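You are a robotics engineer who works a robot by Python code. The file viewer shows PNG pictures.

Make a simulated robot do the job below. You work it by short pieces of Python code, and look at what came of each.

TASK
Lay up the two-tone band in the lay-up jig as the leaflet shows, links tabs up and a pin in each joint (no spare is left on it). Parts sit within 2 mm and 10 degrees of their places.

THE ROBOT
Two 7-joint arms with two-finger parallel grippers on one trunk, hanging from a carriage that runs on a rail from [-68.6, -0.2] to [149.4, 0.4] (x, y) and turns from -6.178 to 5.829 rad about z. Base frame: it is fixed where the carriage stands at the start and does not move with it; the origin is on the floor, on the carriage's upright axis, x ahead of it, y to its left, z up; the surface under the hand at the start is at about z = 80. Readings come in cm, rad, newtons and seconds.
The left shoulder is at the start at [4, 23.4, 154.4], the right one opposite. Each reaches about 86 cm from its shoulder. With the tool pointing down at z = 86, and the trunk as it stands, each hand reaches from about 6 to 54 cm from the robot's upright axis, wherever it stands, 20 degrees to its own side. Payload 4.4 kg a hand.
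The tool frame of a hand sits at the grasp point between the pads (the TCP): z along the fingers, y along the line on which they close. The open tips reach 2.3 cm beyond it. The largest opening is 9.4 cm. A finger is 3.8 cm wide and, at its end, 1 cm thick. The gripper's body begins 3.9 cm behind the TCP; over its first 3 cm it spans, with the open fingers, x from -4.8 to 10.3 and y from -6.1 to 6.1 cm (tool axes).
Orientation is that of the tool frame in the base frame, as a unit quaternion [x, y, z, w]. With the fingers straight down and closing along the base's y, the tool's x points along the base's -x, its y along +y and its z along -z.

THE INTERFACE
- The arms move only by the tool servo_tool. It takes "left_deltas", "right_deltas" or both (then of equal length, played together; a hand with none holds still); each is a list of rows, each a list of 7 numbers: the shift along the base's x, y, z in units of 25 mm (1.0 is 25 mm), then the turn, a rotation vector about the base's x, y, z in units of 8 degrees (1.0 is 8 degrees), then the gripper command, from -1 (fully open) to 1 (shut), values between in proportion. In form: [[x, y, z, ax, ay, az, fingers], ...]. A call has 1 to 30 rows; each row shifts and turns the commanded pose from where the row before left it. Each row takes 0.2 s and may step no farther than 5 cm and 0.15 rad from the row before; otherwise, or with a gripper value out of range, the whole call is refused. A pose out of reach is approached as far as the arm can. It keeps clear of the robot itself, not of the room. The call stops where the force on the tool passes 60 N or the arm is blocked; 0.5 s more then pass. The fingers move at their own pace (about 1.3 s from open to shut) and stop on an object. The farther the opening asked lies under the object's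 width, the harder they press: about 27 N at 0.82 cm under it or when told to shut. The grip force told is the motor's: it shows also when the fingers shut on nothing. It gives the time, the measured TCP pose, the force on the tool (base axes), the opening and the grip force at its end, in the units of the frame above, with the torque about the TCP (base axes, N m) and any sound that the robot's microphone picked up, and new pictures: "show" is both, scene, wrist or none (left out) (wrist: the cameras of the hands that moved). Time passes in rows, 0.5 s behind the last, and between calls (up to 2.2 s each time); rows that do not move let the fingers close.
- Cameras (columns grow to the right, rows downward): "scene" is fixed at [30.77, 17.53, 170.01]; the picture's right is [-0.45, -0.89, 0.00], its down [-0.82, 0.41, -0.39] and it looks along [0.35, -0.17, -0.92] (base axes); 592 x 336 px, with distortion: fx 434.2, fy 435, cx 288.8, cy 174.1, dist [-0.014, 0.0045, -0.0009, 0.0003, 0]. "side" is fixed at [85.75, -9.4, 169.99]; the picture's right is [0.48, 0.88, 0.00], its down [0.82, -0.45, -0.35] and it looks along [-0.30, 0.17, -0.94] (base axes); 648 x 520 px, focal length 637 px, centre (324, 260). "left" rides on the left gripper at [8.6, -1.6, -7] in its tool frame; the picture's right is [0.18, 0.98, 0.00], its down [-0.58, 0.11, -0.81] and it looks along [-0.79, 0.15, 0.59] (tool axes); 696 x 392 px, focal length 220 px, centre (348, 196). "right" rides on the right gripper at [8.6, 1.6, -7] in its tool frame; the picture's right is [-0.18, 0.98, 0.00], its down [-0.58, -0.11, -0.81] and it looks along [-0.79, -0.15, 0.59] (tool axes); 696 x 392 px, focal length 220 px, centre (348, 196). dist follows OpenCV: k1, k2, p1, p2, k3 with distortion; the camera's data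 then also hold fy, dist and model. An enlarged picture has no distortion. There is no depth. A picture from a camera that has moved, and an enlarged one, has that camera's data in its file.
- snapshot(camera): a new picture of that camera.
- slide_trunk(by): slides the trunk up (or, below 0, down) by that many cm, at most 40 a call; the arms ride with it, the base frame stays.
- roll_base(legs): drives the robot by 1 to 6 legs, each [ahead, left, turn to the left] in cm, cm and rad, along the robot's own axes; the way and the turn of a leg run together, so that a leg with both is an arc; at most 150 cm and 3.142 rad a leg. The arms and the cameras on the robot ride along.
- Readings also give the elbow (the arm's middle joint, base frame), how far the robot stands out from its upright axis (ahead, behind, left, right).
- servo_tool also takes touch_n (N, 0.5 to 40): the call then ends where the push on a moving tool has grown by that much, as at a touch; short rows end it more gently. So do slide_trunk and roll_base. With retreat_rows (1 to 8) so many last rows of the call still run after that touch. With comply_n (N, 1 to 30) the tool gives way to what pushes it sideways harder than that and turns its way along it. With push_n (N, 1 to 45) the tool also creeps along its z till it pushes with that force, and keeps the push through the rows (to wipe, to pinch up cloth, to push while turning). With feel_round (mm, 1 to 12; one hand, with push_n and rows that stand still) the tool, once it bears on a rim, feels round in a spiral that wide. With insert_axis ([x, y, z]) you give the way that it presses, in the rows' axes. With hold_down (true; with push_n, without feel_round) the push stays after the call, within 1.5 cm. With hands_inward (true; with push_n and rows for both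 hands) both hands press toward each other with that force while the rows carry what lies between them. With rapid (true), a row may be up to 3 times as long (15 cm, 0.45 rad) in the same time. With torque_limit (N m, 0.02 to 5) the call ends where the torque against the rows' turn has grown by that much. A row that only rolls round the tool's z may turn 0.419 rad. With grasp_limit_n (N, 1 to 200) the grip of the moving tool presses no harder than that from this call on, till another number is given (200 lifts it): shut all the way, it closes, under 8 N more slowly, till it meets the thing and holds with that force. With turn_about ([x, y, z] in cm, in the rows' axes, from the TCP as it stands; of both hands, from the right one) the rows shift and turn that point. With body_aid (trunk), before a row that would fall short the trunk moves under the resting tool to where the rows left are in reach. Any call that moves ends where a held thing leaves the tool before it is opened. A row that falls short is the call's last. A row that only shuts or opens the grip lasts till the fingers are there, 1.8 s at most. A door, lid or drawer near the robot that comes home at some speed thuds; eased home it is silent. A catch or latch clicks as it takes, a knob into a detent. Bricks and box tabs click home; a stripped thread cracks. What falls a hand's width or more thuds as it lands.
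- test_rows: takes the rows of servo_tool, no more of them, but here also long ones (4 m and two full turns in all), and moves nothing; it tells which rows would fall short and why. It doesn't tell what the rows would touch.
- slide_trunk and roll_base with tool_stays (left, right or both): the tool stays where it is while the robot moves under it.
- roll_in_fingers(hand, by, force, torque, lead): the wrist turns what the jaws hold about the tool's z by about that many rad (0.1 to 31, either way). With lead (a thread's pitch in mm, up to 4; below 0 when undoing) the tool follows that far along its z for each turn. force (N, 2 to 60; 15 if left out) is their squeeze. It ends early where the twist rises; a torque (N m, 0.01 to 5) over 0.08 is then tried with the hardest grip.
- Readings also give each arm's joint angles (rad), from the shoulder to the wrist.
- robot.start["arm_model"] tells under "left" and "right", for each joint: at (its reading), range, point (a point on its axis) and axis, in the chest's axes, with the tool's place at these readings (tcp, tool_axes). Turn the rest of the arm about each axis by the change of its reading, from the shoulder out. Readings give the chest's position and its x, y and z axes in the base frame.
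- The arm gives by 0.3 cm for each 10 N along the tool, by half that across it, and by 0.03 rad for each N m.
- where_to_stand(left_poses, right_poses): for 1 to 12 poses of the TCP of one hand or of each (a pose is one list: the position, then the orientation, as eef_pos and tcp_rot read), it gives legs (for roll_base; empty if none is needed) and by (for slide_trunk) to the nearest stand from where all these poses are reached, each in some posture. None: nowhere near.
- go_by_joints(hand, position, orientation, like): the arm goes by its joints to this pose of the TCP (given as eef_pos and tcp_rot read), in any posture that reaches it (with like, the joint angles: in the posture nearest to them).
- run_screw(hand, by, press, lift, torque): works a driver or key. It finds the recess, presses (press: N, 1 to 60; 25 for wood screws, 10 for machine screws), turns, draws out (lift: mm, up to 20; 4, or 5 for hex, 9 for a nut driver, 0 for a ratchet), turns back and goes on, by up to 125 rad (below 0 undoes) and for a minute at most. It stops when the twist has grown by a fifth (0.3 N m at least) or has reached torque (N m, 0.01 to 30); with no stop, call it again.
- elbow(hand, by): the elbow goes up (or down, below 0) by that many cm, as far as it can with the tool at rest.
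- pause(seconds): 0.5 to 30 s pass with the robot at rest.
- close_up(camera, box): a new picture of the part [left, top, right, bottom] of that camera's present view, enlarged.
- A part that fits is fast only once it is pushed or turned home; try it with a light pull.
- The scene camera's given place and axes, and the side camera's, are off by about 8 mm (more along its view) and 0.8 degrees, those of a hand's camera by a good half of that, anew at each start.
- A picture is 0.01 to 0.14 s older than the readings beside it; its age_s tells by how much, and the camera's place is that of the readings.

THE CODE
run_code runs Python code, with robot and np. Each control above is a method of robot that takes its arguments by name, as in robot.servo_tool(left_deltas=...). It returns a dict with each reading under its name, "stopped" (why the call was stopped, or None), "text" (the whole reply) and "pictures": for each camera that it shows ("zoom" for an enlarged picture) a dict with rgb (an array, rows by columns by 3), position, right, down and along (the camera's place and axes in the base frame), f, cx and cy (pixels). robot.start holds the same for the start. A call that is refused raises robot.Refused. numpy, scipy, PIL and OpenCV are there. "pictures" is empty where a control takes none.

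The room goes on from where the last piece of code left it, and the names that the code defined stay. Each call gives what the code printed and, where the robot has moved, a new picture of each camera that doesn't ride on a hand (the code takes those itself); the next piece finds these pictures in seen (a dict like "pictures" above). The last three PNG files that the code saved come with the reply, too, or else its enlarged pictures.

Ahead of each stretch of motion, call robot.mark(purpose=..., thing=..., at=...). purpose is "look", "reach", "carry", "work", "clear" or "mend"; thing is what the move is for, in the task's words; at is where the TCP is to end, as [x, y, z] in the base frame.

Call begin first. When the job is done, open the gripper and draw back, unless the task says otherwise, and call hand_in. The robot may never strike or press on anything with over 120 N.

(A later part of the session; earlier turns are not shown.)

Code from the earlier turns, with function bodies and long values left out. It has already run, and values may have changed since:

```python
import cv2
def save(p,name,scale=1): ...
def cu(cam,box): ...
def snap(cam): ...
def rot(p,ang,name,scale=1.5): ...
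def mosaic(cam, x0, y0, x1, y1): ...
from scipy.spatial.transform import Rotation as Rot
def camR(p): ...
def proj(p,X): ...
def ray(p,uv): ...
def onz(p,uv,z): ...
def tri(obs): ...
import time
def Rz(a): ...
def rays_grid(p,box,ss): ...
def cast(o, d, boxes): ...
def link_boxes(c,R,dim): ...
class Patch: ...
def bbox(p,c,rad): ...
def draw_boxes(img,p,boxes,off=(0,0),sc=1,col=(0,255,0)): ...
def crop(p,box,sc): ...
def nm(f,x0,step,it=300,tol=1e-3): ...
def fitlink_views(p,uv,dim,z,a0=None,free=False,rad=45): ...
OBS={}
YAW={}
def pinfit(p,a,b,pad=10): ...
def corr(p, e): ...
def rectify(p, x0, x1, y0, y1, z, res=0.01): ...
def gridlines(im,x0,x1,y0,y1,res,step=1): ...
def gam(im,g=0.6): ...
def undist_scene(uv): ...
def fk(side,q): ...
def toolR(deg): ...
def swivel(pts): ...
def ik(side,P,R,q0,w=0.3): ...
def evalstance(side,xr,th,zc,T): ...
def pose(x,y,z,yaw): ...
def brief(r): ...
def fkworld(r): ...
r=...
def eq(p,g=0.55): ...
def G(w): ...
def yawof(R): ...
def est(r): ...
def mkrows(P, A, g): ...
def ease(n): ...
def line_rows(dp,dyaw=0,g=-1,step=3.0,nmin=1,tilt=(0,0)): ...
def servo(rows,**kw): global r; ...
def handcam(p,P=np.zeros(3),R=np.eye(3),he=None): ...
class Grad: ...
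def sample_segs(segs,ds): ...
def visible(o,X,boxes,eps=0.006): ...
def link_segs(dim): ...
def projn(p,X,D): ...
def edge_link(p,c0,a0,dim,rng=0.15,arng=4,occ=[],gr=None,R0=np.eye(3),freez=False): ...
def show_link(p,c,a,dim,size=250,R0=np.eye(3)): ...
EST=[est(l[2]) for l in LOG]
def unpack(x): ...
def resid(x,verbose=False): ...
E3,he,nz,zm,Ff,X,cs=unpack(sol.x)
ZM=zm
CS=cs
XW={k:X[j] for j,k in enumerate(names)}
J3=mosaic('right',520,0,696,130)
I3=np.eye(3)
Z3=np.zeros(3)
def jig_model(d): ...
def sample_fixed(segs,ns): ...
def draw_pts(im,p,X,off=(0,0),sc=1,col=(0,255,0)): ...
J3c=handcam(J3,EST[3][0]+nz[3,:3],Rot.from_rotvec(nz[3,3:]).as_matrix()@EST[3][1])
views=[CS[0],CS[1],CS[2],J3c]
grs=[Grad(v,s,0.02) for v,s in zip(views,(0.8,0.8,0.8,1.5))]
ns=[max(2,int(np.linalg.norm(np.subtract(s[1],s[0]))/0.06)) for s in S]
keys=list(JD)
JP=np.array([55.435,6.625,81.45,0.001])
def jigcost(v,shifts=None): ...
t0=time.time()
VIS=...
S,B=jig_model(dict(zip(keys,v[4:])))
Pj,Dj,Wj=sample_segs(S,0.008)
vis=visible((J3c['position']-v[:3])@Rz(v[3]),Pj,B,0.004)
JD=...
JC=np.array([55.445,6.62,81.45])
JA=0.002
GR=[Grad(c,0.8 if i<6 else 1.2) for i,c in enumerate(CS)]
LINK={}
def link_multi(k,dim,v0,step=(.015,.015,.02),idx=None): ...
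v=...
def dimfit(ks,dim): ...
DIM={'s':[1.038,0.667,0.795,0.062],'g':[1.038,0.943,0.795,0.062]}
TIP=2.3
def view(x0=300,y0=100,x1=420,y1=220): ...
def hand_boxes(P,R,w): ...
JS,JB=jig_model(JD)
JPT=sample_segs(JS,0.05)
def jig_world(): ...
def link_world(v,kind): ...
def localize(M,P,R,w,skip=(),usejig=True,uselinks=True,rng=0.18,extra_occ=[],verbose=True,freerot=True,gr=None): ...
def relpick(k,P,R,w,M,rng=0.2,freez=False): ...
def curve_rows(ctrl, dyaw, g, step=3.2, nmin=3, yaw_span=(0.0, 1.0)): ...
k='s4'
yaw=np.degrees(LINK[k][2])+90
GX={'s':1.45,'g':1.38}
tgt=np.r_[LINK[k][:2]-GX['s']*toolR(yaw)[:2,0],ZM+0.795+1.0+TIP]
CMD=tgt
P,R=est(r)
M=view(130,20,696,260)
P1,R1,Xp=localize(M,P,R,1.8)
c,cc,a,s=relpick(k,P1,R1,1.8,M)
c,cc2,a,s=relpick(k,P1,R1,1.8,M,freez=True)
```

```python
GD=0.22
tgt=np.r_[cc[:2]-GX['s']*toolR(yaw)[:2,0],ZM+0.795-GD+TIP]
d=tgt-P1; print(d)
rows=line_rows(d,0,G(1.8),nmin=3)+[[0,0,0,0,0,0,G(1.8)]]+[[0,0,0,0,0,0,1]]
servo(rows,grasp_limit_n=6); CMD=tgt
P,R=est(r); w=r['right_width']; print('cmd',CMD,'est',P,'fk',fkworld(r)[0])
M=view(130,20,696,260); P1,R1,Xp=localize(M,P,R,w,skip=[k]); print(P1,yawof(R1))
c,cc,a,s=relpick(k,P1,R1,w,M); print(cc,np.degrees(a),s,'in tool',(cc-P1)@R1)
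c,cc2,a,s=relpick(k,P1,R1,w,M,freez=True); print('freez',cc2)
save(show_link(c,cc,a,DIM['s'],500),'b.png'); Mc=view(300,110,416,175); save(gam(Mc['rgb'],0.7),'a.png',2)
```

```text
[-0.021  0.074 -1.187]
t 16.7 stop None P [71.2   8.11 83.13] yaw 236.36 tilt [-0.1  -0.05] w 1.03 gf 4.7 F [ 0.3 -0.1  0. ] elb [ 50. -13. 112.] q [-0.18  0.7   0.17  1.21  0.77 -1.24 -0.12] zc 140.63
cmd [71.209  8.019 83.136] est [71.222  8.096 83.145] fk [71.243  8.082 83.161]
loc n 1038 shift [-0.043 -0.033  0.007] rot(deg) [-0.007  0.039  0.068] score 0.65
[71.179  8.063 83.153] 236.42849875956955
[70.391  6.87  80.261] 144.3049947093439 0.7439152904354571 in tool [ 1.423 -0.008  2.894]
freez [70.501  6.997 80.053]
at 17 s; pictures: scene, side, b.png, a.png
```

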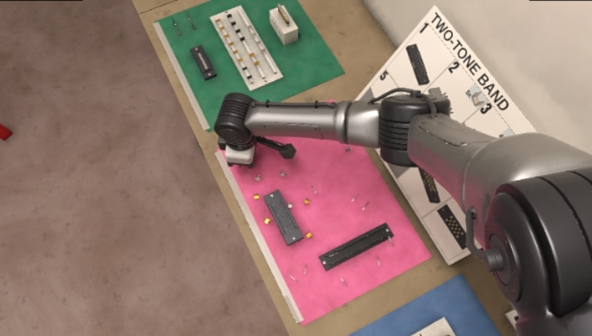

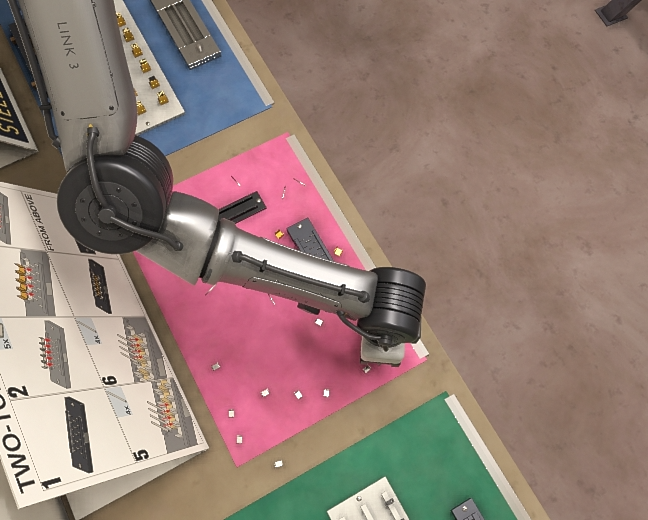

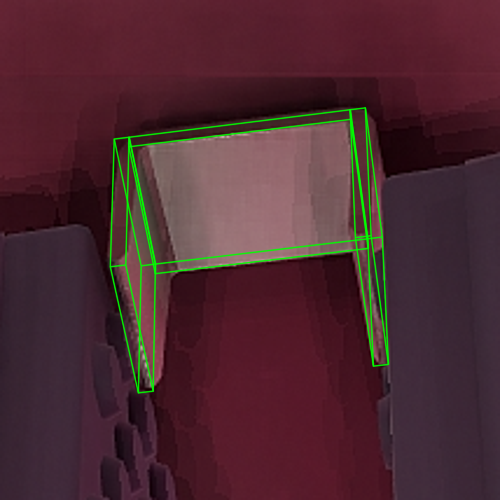

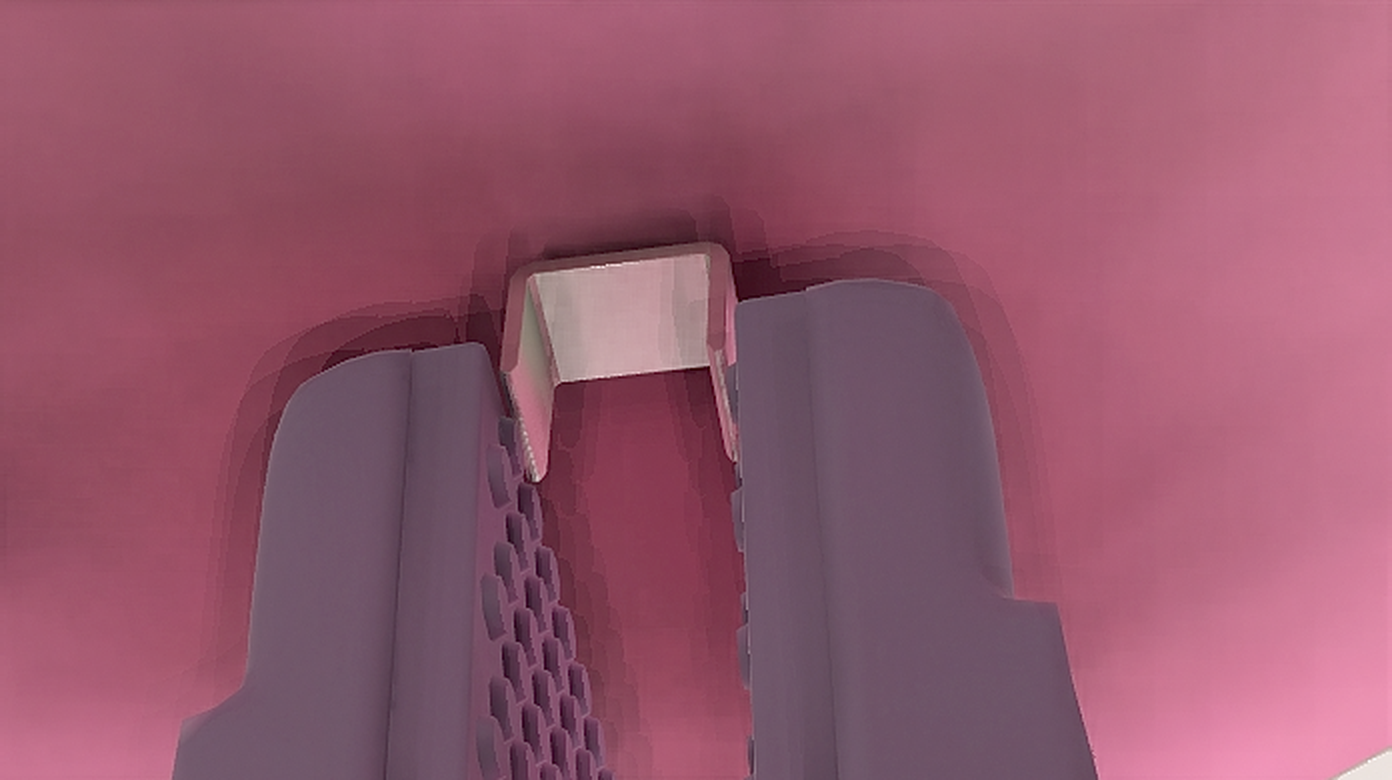

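```python
def link_segs2(dim):
    L,W,H,t=dim; S=[]; rr=0.12
    for s in(-1,1):
        xo,xi=s*L/2,s*(L/2-t)
        S+=[((xo,-W/2+.03,H-0.015),(xo,W/2-.03,H-0.015),1.2),((xi,-W/2+.03,H-0.015),(xi,W/2-.03,H-0.015),1.2),((xo,-W/2,rr*.7),(xo,W/2,rr*.7),0.3),((xi,-W/2,t+.02),(xi,W/2,t+.02),0.5)]
        for y in(-W/2,W/2):
            S+=[((xo,y,rr),(xo,y,H-.03),1),((xi,y,rr),(xi,y,H-.03),1),((xo-s*.02,y,H-.01),(xi+s*.02,y,H-.01),2)]
            S+=[((xo-s*.015,y,0.06),(xo-s*.06,y,0.015),1)]
        S+=[((-L/2+rr,s*W/2,t),(L/2-rr,s*W/2,t),1.5),((-L/2+rr,s*W/2,0),(L/2-rr,s*W/2,0),1)]
    return S
RL=np.array([[0,1,0],[1,0,0],[0,0,-1.]])  # link axes in the tool frame
def held_fit(M,kind,w,x0,zfix=None,zsig=0.03,dim=None,verbose=True,gr=None,extra=[]):
    dim=dim or DIM[kind]; c=handcam(M); gr=gr or Grad(M,0.9,0.012); Pl,Dl,Wl=sample_segs(link_segs2(dim),0.02)
    def pose(v):   # v: position of the base centre in the tool frame, rotation vector (tool axes)
        return v[:3],Rot.from_rotvec(v[3:]).as_matrix()@RL
    best=None; rs=np.random.RandomState(1)
    hb=[(I3,Z3,(-1.86,w/2+0.04,-4),(1.86,w/2+1.1,TIP)),(I3,Z3,(-1.86,-w/2-1.1,-4),(1.86,-w/2-0.04,TIP))]+extra
    v0=np.array(x0,float)
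    for rnd in range(2):
        p,R=pose(v0); vis=visible(c['position'],Pl@R.T+p,link_boxes(p,R,dim)+hb); A,D,Wt=Pl[vis],Dl[vis],Wl[vis]
        _,_,ln=projn(c,A@R.T+p,D@R.T); Wt=Wt*np.clip(ln/np.percentile(ln,80),0.1,1); Wt/=Wt.sum()
        def f(v):
            p,R=pose(v); uv,n,_=projn(c,A@R.T+p,D@R.T); top=p+R[:,2]*0.68
            return -gr.score(uv,n)@Wt+(0.005*((v[2]-zfix)/zsig)**2 if zfix else 0)+0.002*(top[1]/0.015)**2+0.001*np.sum((v[3:]/np.array([.08,.05,.03]))**2)
        outs=[]
        for t in range(10 if rnd==0 else 3):
            s=v0.copy()
            if t:
                a=rs.randn()*(0.04 if rnd==0 else .01); s[3]+=a; s[1]-=a*0.68; s[0]+=rs.randn()*(0.04 if rnd==0 else .01)
            outs.append(nm(f,s,[.015,.012,.015,.02,.02,.02],400))
        v0,sc=min(outs,key=lambda o:o[1])
    if verbose: print('held base',v0[:3],'rot',np.degrees(v0[3:]).round(1),'score %.3f'%-sc)
    return v0
def show_held(M,kind,v,sc=4,dim=None):
    c=handcam(M); dim=dim or DIM[kind]; p,R=v[:3],Rot.from_rotvec(v[3:]).as_matrix()@RL
    uv=proj(c,p+R[:,2]*0.4)[0]; box=[int(uv[0])-100,int(uv[1])-90,int(uv[0])+100,int(uv[1])+90]
    im,off=crop(M,box,sc); im=gam(im,0.7); Pl,_,_=sample_segs(link_segs2(dim),0.012); vis=visible(c['position'],Pl@R.T+p,link_boxes(p,R,dim))
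    for u in (proj(c,Pl[vis]@R.T+p)-off)*sc: cv2.circle(im,(int(u[0]),int(u[1])),1,(0,255,0),-1)
    return im
def avgview(box,n=3):
    Ms=[view(*box) for i in range(n)]; M=dict(Ms[0]); M['rgb']=np.mean([m['rgb'] for m in Ms],0).round().astype(np.uint8); 
    return M
zb=P1[2]-ZM; print(zb)
for t in (0.062,0.08):
    dim=[1.04,0.667,0.795,t]
    v=held_fit(Mc,'s',w,[1.42,0,zb,0,0,0],zfix=zb,dim=dim); v2=held_fit(Mc,'s',w,v,dim=dim)
    save(show_held(Mc,'s',v,dim=dim),'a.png' if t<0.07 else 'b.png')
a=cu('right',[300,110,416,175]); b=cu('right',[300,110,416,175]); print(np.abs(a['rgb'].astype(int)-b['rgb']).mean())
```

```text
2.891300579233473
held base [1.424 0.049 2.893] rot [-4.4 -0.7 -0.4] score 0.823
held base [1.43  0.052 2.885] rot [-4.5 -0.8 -0.5] score 0.823
held base [1.432 0.035 2.894] rot [-2.5 -0.9  0.8] score 0.833
held base [1.432 0.035 2.894] rot [-2.5 -0.9  0.8] score 0.833
1.8951955782312926
at 17 s; pictures: a.png, b.png
```

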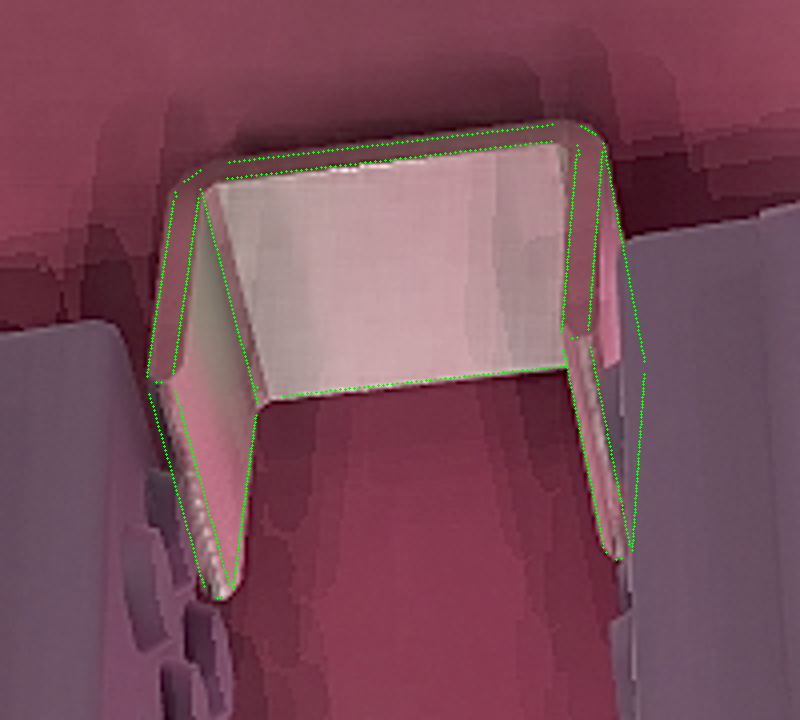

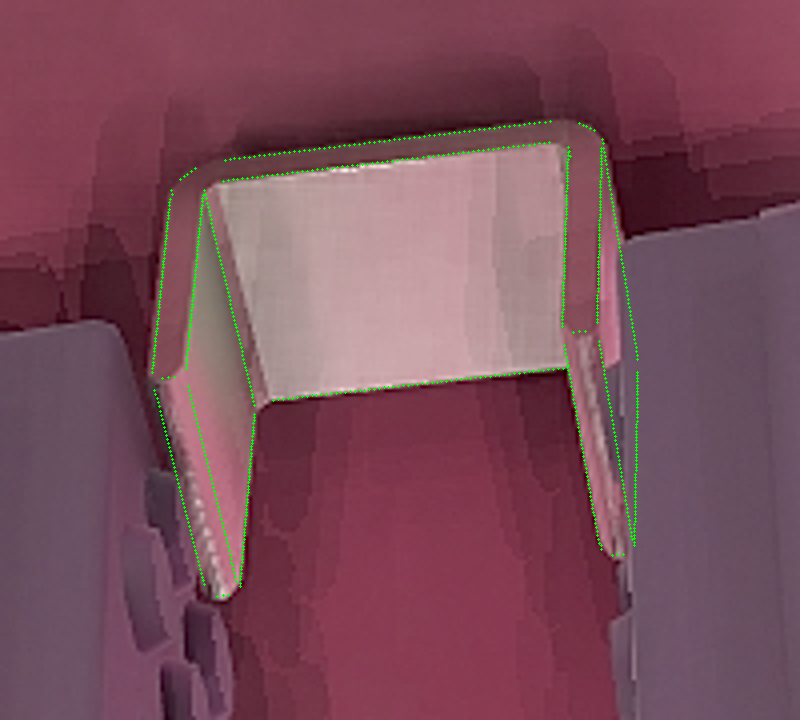

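```python
DIM={'s':[1.04,0.667,0.797,0.078],'g':[1.04,0.943,0.797,0.078]}
link_segs=link_segs2
HELD=v.copy(); del LINK['s4']
def pocket(row,i):
    # row -1 back, 0 gold, +1 front
    l=np.array([1.2*(i-2),row*0.875,0]) if row else np.array([1.2*(i-1.5),0,0])
    return JC+Rz(JA)@l
def carry_rows(d,dyaw,g,up=3.0,down=1.6,step=3.2,span=(0.12,0.88)):
    d=np.array(d,float); top=max(up,d[2]+down)
    return curve_rows([[0,0,top*0.8],[0,0,top*1.1],[d[0],d[1],top*1.1],[d[0],d[1],(top+d[2])/2],d],dyaw,g,step=step,nmin=5,yaw_span=span)
def tcp_for(pk,h,yaw,held):
    R=toolR(yaw); return pk+[0,0,h]-R@held[:3]
PYAW=270+np.degrees(JA)
tgt=tcp_for(pocket(-1,4),1.15,PYAW,HELD); rows=carry_rows(tgt-P1,PYAW-yawof(R1),1)
print(np.cumsum(np.array(rows)[:,:3],0)*2.5+P1)
robot.mark(purpose='carry',thing='steel link',at=[float(x) for x in tcp_for(pocket(-1,4),0.0,PYAW,HELD)])
servo(rows); CMD=tgt
P,R=est(r); w=r['right_width']; print('cmd',CMD,'est',P,'fk',fkworld(r)[0])
def held_boxes(P,R,v,kind): return link_boxes(P+R@v[:3],R@Rot.from_rotvec(v[3:]).as_matrix()@RL,DIM[kind])
Mc=avgview((300,110,416,175)); v=held_fit(Mc,'s',w,HELD,zfix=HELD[2]); v2=held_fit(Mc,'s',w,v)
M=view(220,60,560,250); P1,R1,Xp=localize(M,P,R,w,uselinks=False,extra_occ=held_boxes(P,R,v,'s')); print(P1,yawof(R1),np.degrees(R1[:2,2]))
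print('link base rel pocket',P1+R1@v[:3]-pocket(-1,4))
save(draw_pts(gam(M['rgb'],0.7),handcam(M,P1,R1),Xp),'a.png',0.8); save(show_held(Mc,'s',v),'b.png')
```

```text
[[71.137  8.06  84.17 ]
 [69.471  7.95  86.125]
 [66.503  7.753 86.788]
 [63.458  7.551 86.931]
 [60.417  7.35  86.734]
 [58.157  7.2   86.08 ]
 [57.879  7.182 85.494]]
t 18.6 stop None P [57.94  7.11 85.45] yaw 270.08 tilt [0.24 0.08] w 1.03 gf 5.1 F [-0.7 -0.3 -0.5] elb [ 48. -21. 114.] q [-0.48  0.72  0.06  1.72  0.7  -1.24 -0.27] zc 140.63
cmd [57.879  7.182 85.494] est [57.921  7.065 85.479] fk [57.903  7.02  85.508]
held base [1.432 0.036 2.894] rot [-3.  -0.6  0.2] score 0.820
held base [1.409 0.035 2.924] rot [-3.1 -0.6  0. ] score 0.820
loc n 2481 shift [-0.08  -0.002  0.095] rot(deg) [-0.04   0.063 -0.056] score 0.60
[57.841  7.063 85.574] 270.0251200899694 [0.18  0.041]
link base rel pocket [-0.032 -0.117  1.229]
at 19 s; pictures: scene, side, a.png, b.png
```

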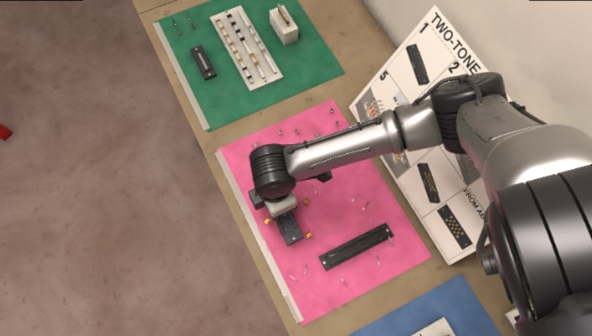

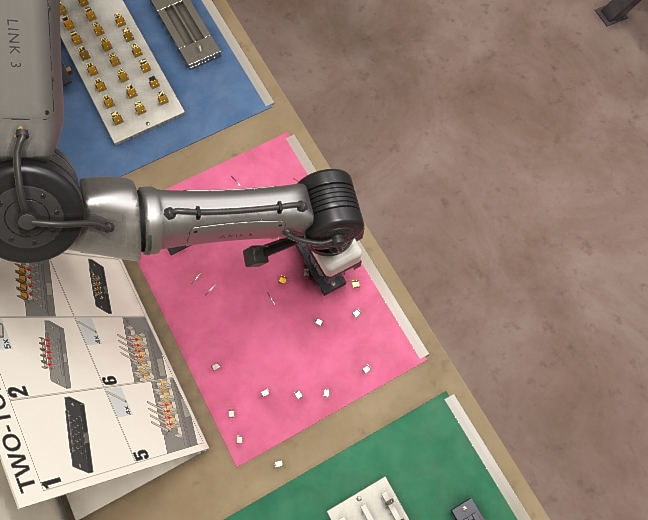

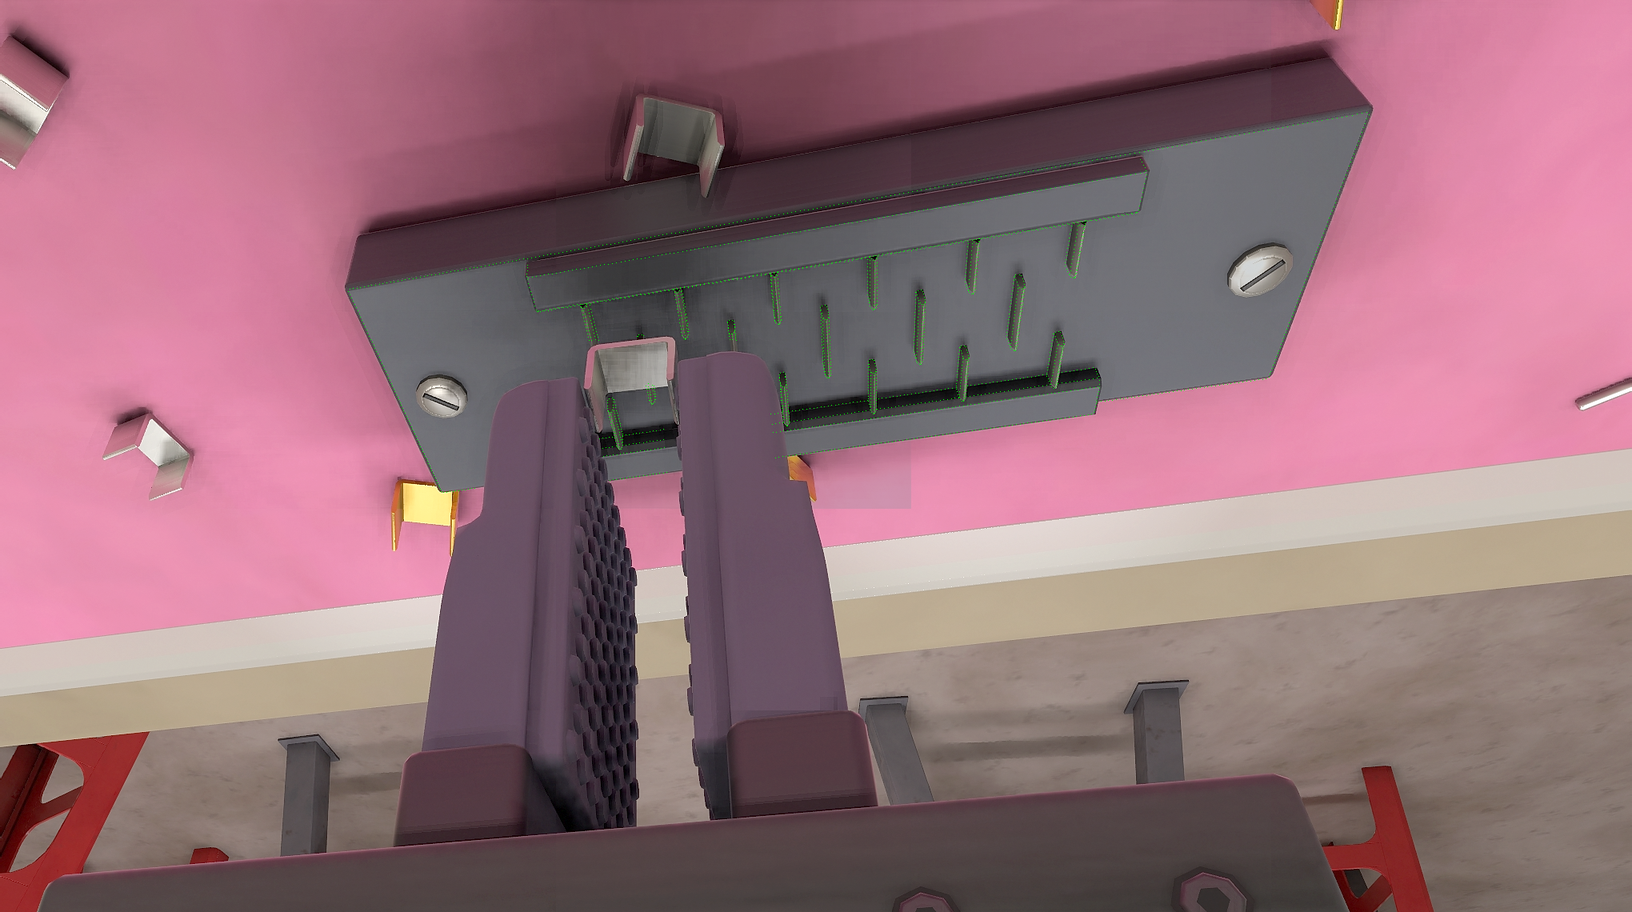

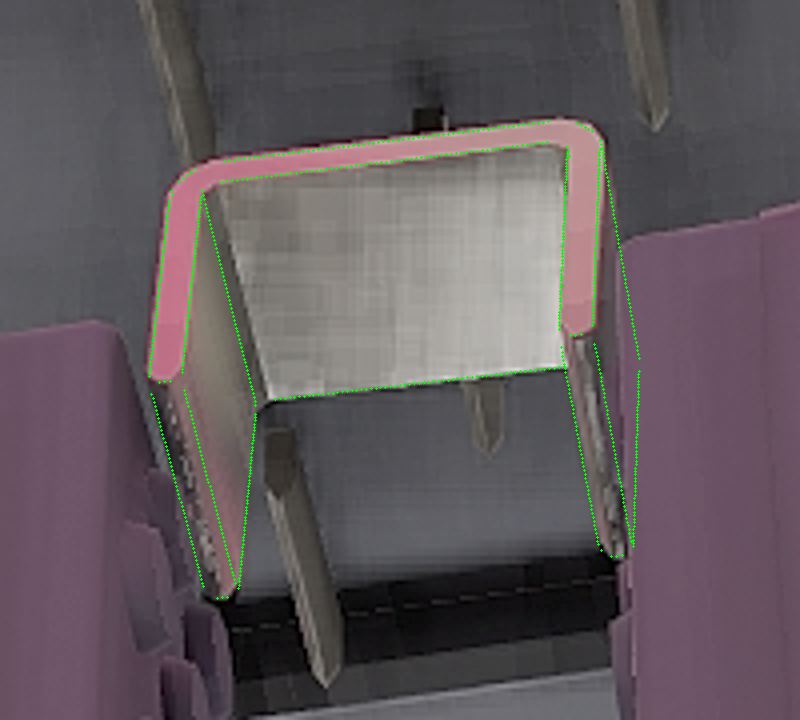

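```python
HELD=v.copy(); HIST=[]
def measure_at_jig(kind,pk,show=True,guess=None):
    global P1,R1,M,Mc,HELD
    P,R=est(r); w=r['right_width']
    Mc=avgview((300,110,416,175),2); HELD=held_fit(Mc,kind,w,HELD,zfix=HZ,zsig=0.015)
    M=view(220,60,560,200); P1,R1,Xp=localize(M,P if guess is None else guess,R,w,uselinks=False,extra_occ=held_boxes(P,R,HELD,kind))
    e=P1+R1@HELD[:3]-pk
    print('tcp',P1,'est',P,'yaw %.2f'%yawof(R1),'tilt',np.degrees(R1[:2,2]).round(2),'link rel pocket',e)
    if show: save(draw_pts(gam(M['rgb'],0.7),handcam(M,P1,R1),Xp)[:,300:1500],'a.png',1)
    return e
HZ=2.894
pk=pocket(-1,4); e=P1+R1@HELD[:3]-pk; d=np.array([0,0,0.38])-e; Pold=P1.copy()
servo(line_rows(d,0,1,nmin=3)); e=measure_at_jig('s',pk); print('asked',d,'got',P1-Pold); HIST.append((d,P1-Pold))
```

```text
t 19.4 stop None P [57.94  7.35 84.61] yaw 270.00 tilt [0.24 0.08] w 1.03 gf 5.0 F [-0.2 -0.2  1.4] elb [ 48. -21. 114.] q [-0.46  0.71  0.05  1.69  0.7  -1.23 -0.28] zc 140.63
held base [1.435 0.034 2.893] rot [-2.9 -0.4 -0. ] score 0.798
loc n 2389 shift [-0.012 -0.033  0.026] rot(deg) [ 0.004  0.064 -0.054] score 0.61
tcp [57.942  7.263 84.63 ] est [57.954  7.295 84.604] yaw 269.95 tilt [0.18 0.08] link rel pocket [0.069 0.083 0.285]
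asked [ 0.032  0.117 -0.849] got [ 0.101  0.2   -0.944]
at 19 s; pictures: scene, side, a.png
```

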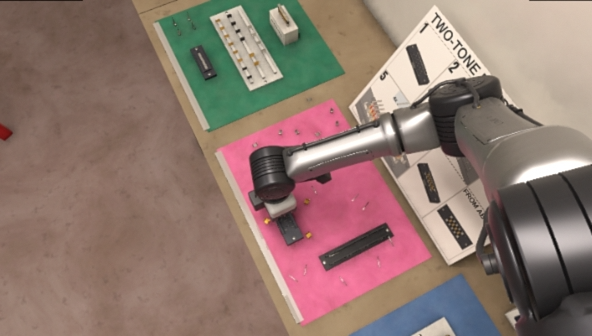

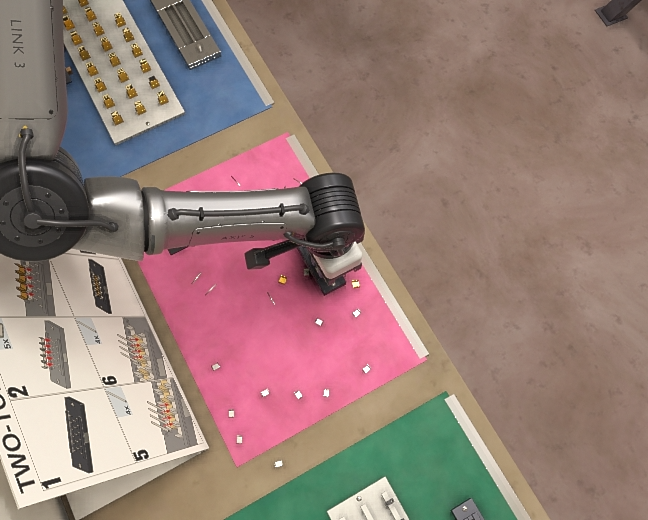

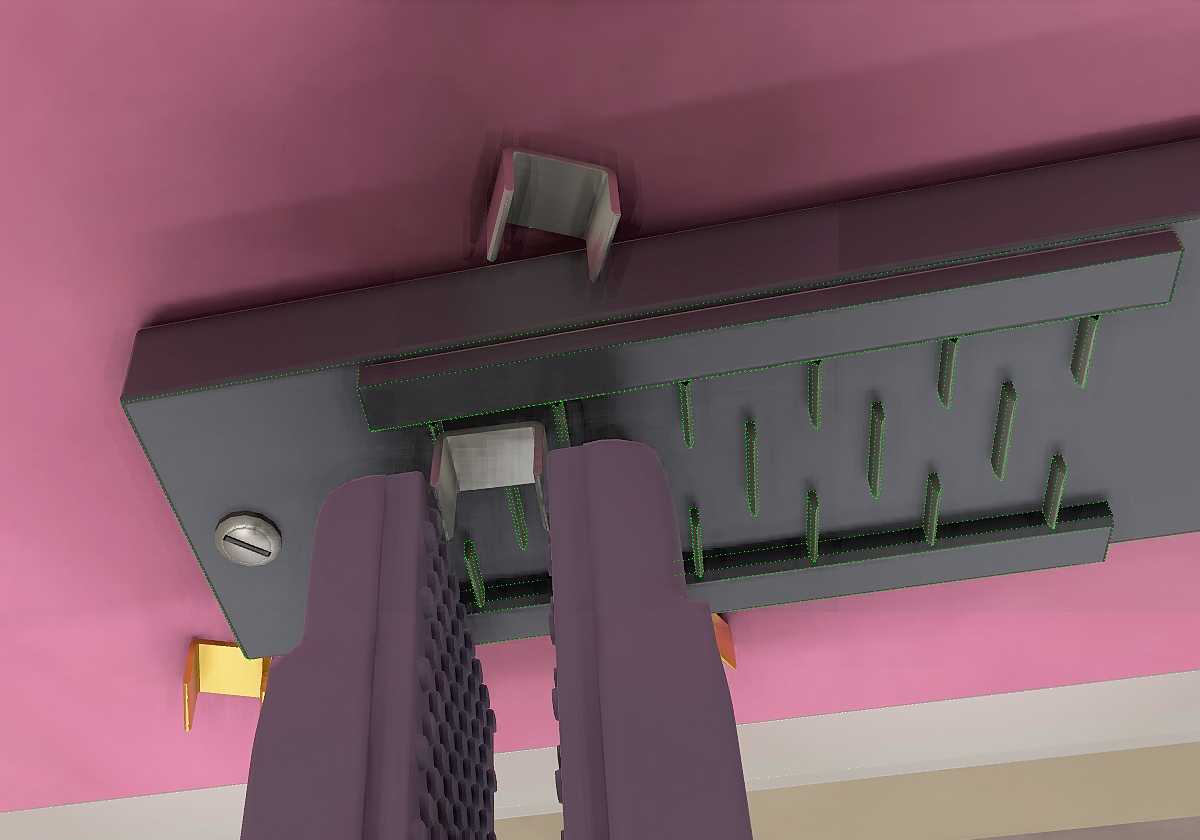

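```python
def still(g,n=1): return [[0,0,0,0,0,0,g] for i in range(n)]
def row(d,g): return [float(d[0]/2.5),float(d[1]/2.5),float(d[2]/2.5),0,0,0,g]
Pold=P1.copy(); d=np.array([-0.06,-0.075,-0.15])
servo([row([d[0],d[1],0],1),row([0,0,-0.075],1),row([0,0,-0.075],1)]+still(1,2)); e=measure_at_jig('s',pk,guess=Pold+d); print('asked',d,'got',P1-Pold); HIST.append((d,P1-Pold))
print(r['text'])
```

```text
t 20.5 stop None P [57.91  7.26 84.28] yaw 270.00 tilt [0.24 0.08] w 1.03 gf 5.4 F [0.3 0.3 0.2] elb [ 48. -21. 114.] q [-0.47  0.71  0.05  1.69  0.7  -1.23 -0.28] zc 140.63
held base [1.422 0.024 2.894] rot [-2.1 -0.4  0.9] score 0.780
loc n 2357 shift [-0.019 -0.01   0.033] rot(deg) [ 0.015  0.056 -0.095] score 0.61
tcp [57.862  7.178 84.513] est [57.904  7.199 84.37 ] yaw 269.91 tilt [0.19 0.1 ] link rel pocket [-0.001  0.011  0.166]
asked [-0.06  -0.075 -0.15 ] got [-0.079 -0.085 -0.117]
t: 20.5
left_eef_pos: [3.35, 56.82, 99.49]
left_tcp_rot: [-0.584, 0.812, -0.001, -0.001]
left_ft_force: [0.0, -0.2, 0.0]
left_mean force: [-0.1, -0.27, -0.09]
left_ft_torque: [0.03, -0.01, -0.04]
left_width: 9.4
left_grasp_force: 0.1
left_joint angles: [0.595, 0.384, -0.693, 1.492, 0.651, -1.744, 0.606]
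left_elbow: [-21.42, 35.86, 112.54]
right_eef_pos: [57.91, 7.26, 84.28]
right_tcp_rot: [-0.707, 0.707, -0.001, 0.002]
right_ft_force: [0.3, 0.3, 0.2]
right_mean force: [0.0, -0.24, 0.5]
right_ft_torque: [0.0, -0.02, -0.02]
right_width: 1.03
right_grasp_force: 5.4
right_joint angles: [-0.466, 0.71, 0.047, 1.689, 0.695, -1.225, -0.279]
right_elbow: [47.79, -20.99, 113.99]
right joints allow a turn about the tool's z of: [4.538, -3.316]
trunk travel left (down, up): [-54.1, 22.9]
robot x, y, heading: [3.99, -0.21, 1.248]
stands out: [59.1, 12.9, 43.9, 56.0]
chest position: [4.15, -0.01, 140.63]
chest axes: [[0.3196, 0.9476, 0.0], [-0.9476, 0.3196, 0.0], [0.0, 0.0, 1.0]]
at 21 s; pictures: scene, side, a.png
```

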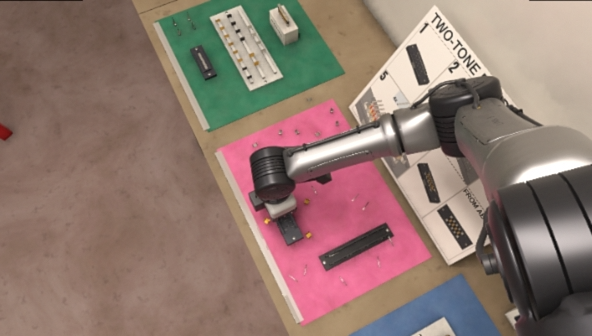

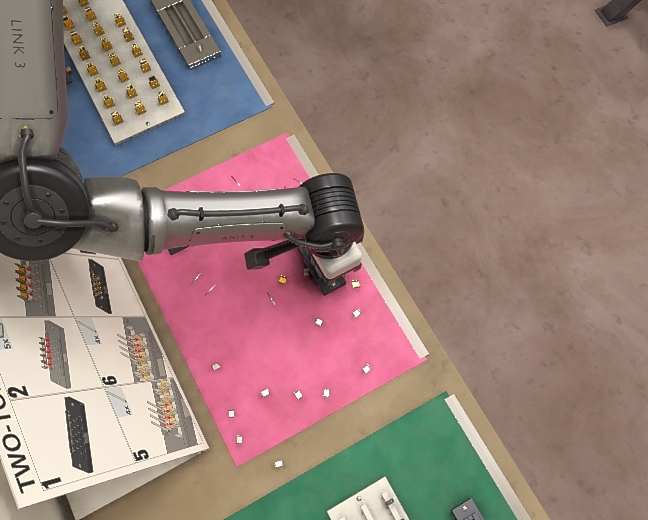

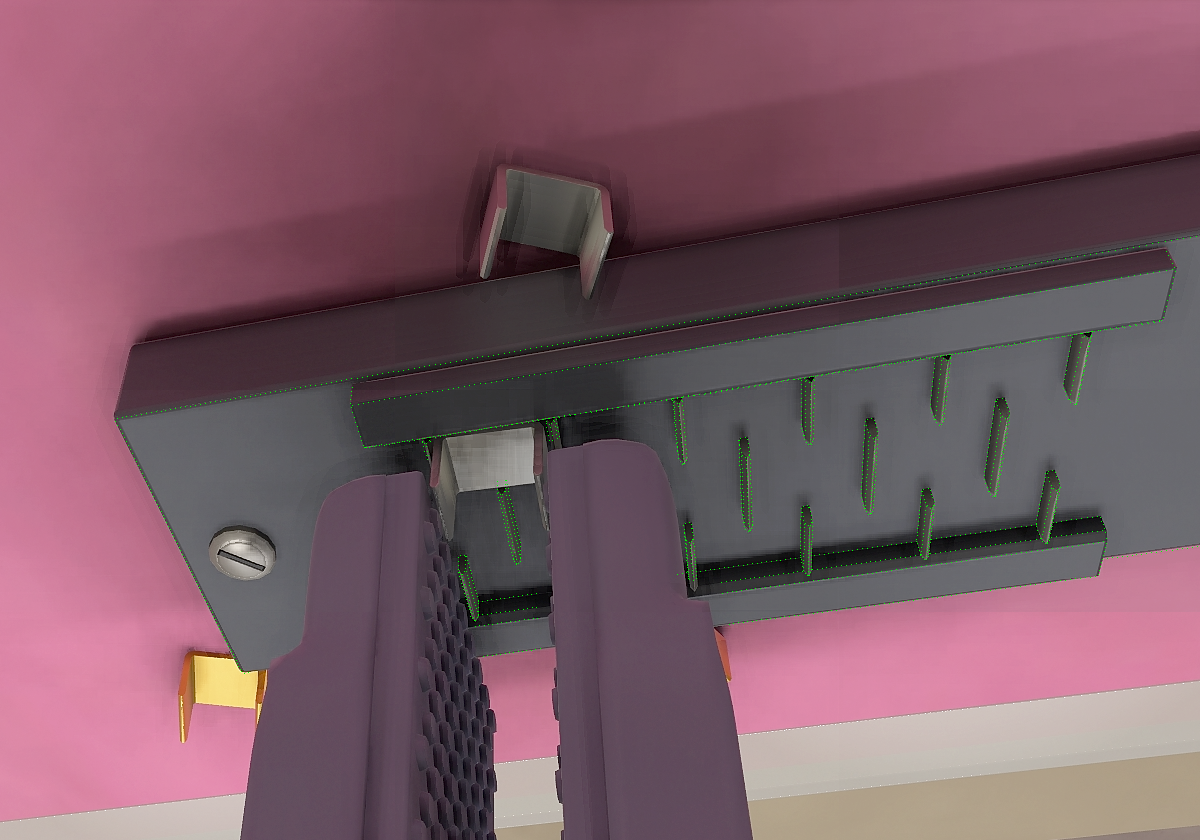

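```python
Pold=P1.copy(); d=np.array([0,0,-0.2])
servo([row(d/2,1),row(d/2,1)]+still(1,3)); print(r['right_mean force']); e=measure_at_jig('s',pk,guess=Pold+d); print('asked',d,'got',P1-Pold)
save(show_held(Mc,'s',HELD),'b.png')
```

```text
t 21.6 stop None P [57.77  7.26 84.2 ] yaw 270.00 tilt [0.24 0.08] w 1.03 gf 5.1 F [-0.2  0.2  1.6] elb [ 48. -21. 114.] q [-0.46  0.71  0.04  1.68  0.69 -1.22 -0.28] zc 140.63
[0.2, -0.41, 0.68]
held base [ 1.387 -0.007  2.891] rot [-0.1  6.1  0.8] score 0.718
loc n 2292 shift [0.    0.005 0.026] rot(deg) [ 0.001  0.063 -0.076] score 0.61
tcp [57.863  7.183 84.338] est [57.847  7.205 84.262] yaw 269.92 tilt [0.18 0.08] link rel pocket [ 0.031  0.05  -0.005]
asked [ 0.   0.  -0.2] got [ 0.     0.005 -0.174]
at 22 s; pictures: scene, side, a.png, b.png
```

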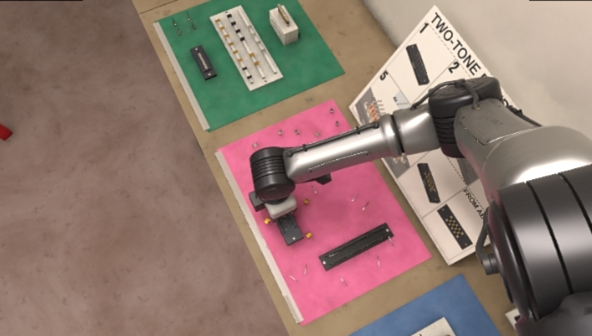

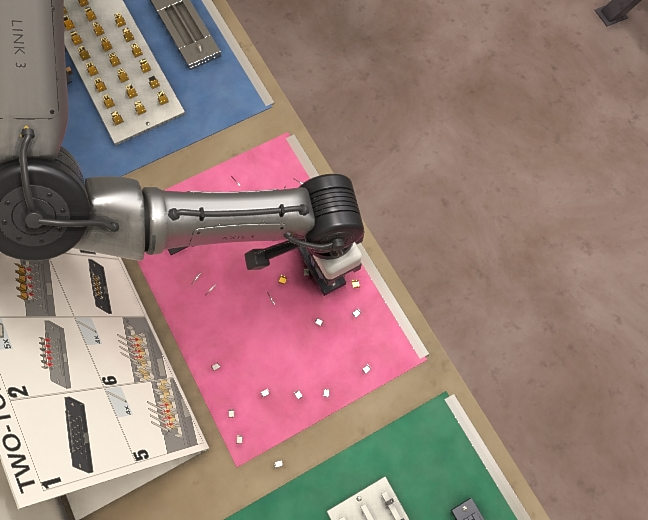

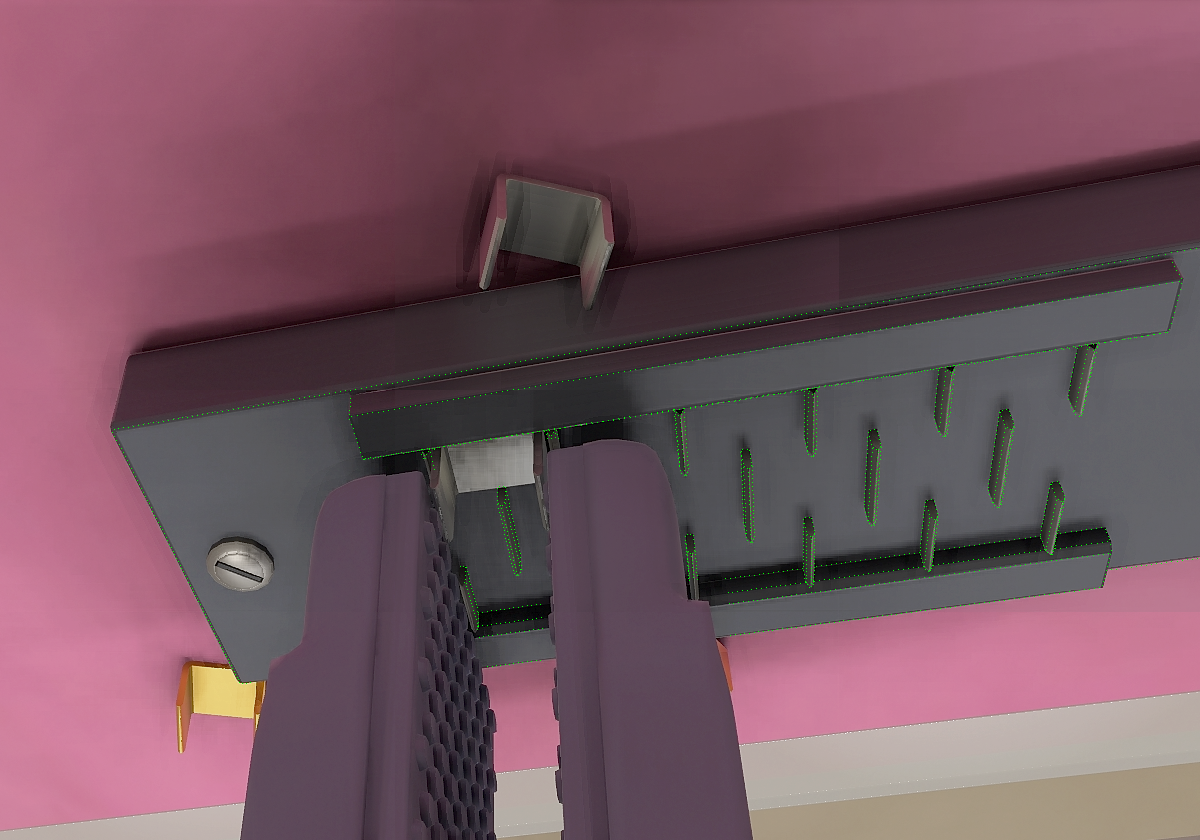

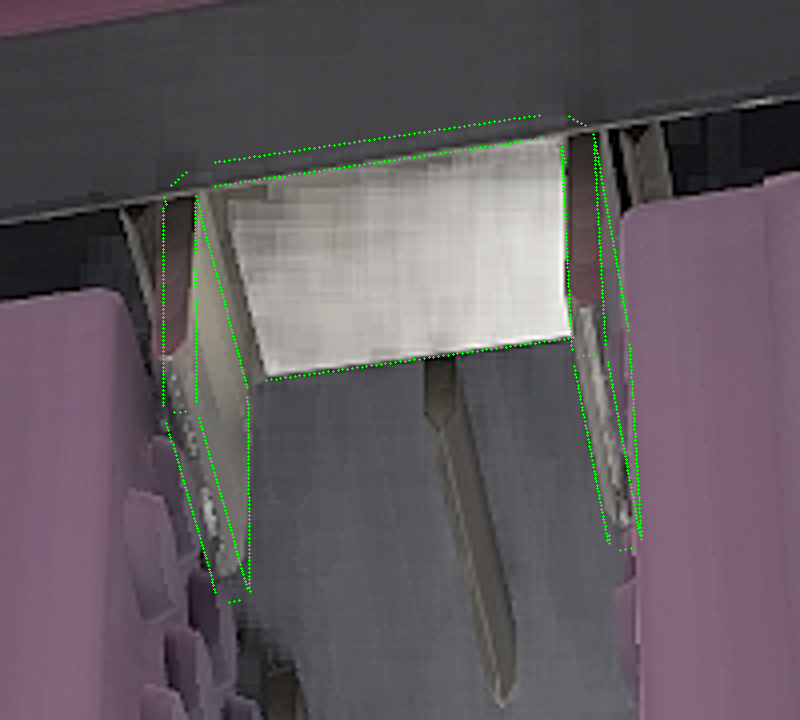

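```python
C=np.array([57.861,7.243,84.311]); CY=270.05; EO=np.array([0.005,-0.055,-0.01]); ELOG=[]
def run(rows,**kw):
    global C,CY
    for i in range(0,len(rows),30):
        part=rows[i:i+30]; servo(part,**kw); A=np.array(part); C=C+A[:,:3].sum(0)*2.5; CY+=A[:,5].sum()*8
        if r['stopped']: raise RuntimeError('stopped: '+str(r['stopped']))
def here(): return C+EO
def hop_rows(tgt,yaw,g,up=2.4,drop=0.7,step=3.4,rise=0.7):
    # short rise, one flowing arc with the turn, short gentle drop
    d=np.array(tgt)-here(); d1=d+[0,0,drop-rise]; top=max(up-rise,d1[2]+0.8)
    rows=[row([0,0,rise],g)]+curve_rows([[0,0,top*0.8],[0,0,top*1.1],[d1[0],d1[1],top*1.1],[d1[0],d1[1],(top+d1[2])/2],d1],yaw-CY,g,step=step,nmin=4,yaw_span=(0.03,0.97))
    return rows+[row([0,0,-drop*0.7],g),row([0,0,-drop*0.3],g)]
def logerr(tag,P): ELOG.append((tag,P-C)); print('err vs command',tag,P-C)
PRE=ZM+0.797+0.9+TIP
def goto_link(k,yaw,gx=None,wopen=1.8,thing=None):
    global P1,R1,M,GXN
    GXN=GX[k[0]] if gx is None else gx
    tgt=np.r_[LINK[k][:2]-GXN*toolR(yaw)[:2,0],LINK[k][3]+0.797+0.9+TIP]
    robot.mark(purpose='reach',thing='steel link' if k[0]=='s' else 'gold link',at=[float(tgt[0]),float(tgt[1]),float(tgt[2]-0.9-GD)])
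    run(hop_rows(tgt,yaw,G(wopen)))
    return look_link(k)
def look_link(k):
    global P1,R1,M
    P,R=est(r); w=r['right_width']; Pg=0.7*here()+0.3*P
    M=view(60,10,696,250); P1,R1,Xp=localize(M,Pg,R,w,rng=0.12); logerr('pre',P1)
    c,cc,a,s=relpick(k,P1,R1,w,M); print('link',cc,'map',LINK[k][:2],'yaw %.1f'%np.degrees(a),'score %.2f'%s,'in tool',(cc-P1)@R1)
    im=cv2.resize(draw_pts(gam(M['rgb'],0.8),c,Xp),None,fx=0.3,fy=0.3,interpolation=cv2.INTER_AREA); t=show_link(c,cc,a,DIM[k[0]],im.shape[0])
    save(np.hstack([im,t]),'a.png'); return cc,a,s
PLACED={}
def check_placed(name,kind,pk):
    w=r['right_width']; P,R=est(r); M=view(220,60,560,200); Pn,Rn,Xp=localize(M,here(),R,w,uselinks=False,rng=0.09,extra_occ=link_boxes(pk,Rz(JA),DIM[kind]))
    c=handcam(M,Pn,Rn); occ=hand_boxes(Pn,Rn,w)+jig_world()[1]+[b for k,v in LINK.items() for b in link_world(v,k[0])[1]]
    cc,a,s=edge_link(c,pk,JA,DIM[kind],rng=0.1,occ=occ,gr=Grad(M,1.0,0.015))
    print('placed',name,'offset mm',((cc-pk)*10).round(2),'yaw %.1f'%np.degrees(a-JA),'score %.2f'%s)
    LINK[name]=np.array([cc[0],cc[1],a,cc[2]]); PLACED[name]=cc-pk
    uv=proj(c,pk+[0,0,0.4])[0]; im,off=crop(M,[uv[0]-190,uv[1]-110,uv[0]+190,uv[1]+110],2.5); im=gam(im,0.7)
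    (X,_,_),bx=link_world(LINK[name],kind); vis=visible(c['position'],X,occ+bx)
    for u in (proj(c,X[vis])-off)*2.5: cv2.circle(im,(int(u[0]),int(u[1])),1,(0,255,0),-1)
    save(im,'b.png'); return cc-pk,s
robot.mark(purpose='clear',thing='steel link',at=[float(x) for x in here()+[0,0,0.7]])
run(still(G(1.8),1)); check_placed('sB4','s',pk)
k='s2'; yaw=np.degrees(LINK[k][2])+270; out=goto_link(k,yaw)
```

```text
t 22.4 stop None P [57.64  7.28 84.16] yaw 270.00 tilt [0.24 0.08] w 1.81 gf 0.1 F [-0.2  0.7 -0.3] elb [ 48. -21. 114.] q [-0.46  0.71  0.04  1.68  0.69 -1.22 -0.28] zc 140.63
loc n 2385 shift [-0.006 -0.006 -0.082] rot(deg) [-0.001  0.069 -0.067] score 0.62
placed sB4 offset mm [ 0.18 -0.03  0.  ] yaw -1.3 score 0.70
t 24.4 stop None P [63.71  3.36 84.23] yaw 303.79 tilt [-0.1   0.05] w 1.81 gf 0.0 F [ 0.6 -0.7  0.2] elb [ 53. -21. 119.] q [-0.52  0.91 -0.01  1.56  0.91 -1.03 -0.92] zc 140.25
loc n 1680 shift [ 0.002 -0.034 -0.08 ] rot(deg) [ 0.051 -0.008 -0.018] score 0.68
err vs command pre [-0.007 -0.086 -0.118]
link [64.58   2.189 80.261] map [64.567  2.198] yaw 33.6 score 0.76 in tool [ 1.455 -0.039  3.886]
at 24 s; pictures: scene, side, b.png, a.png
```

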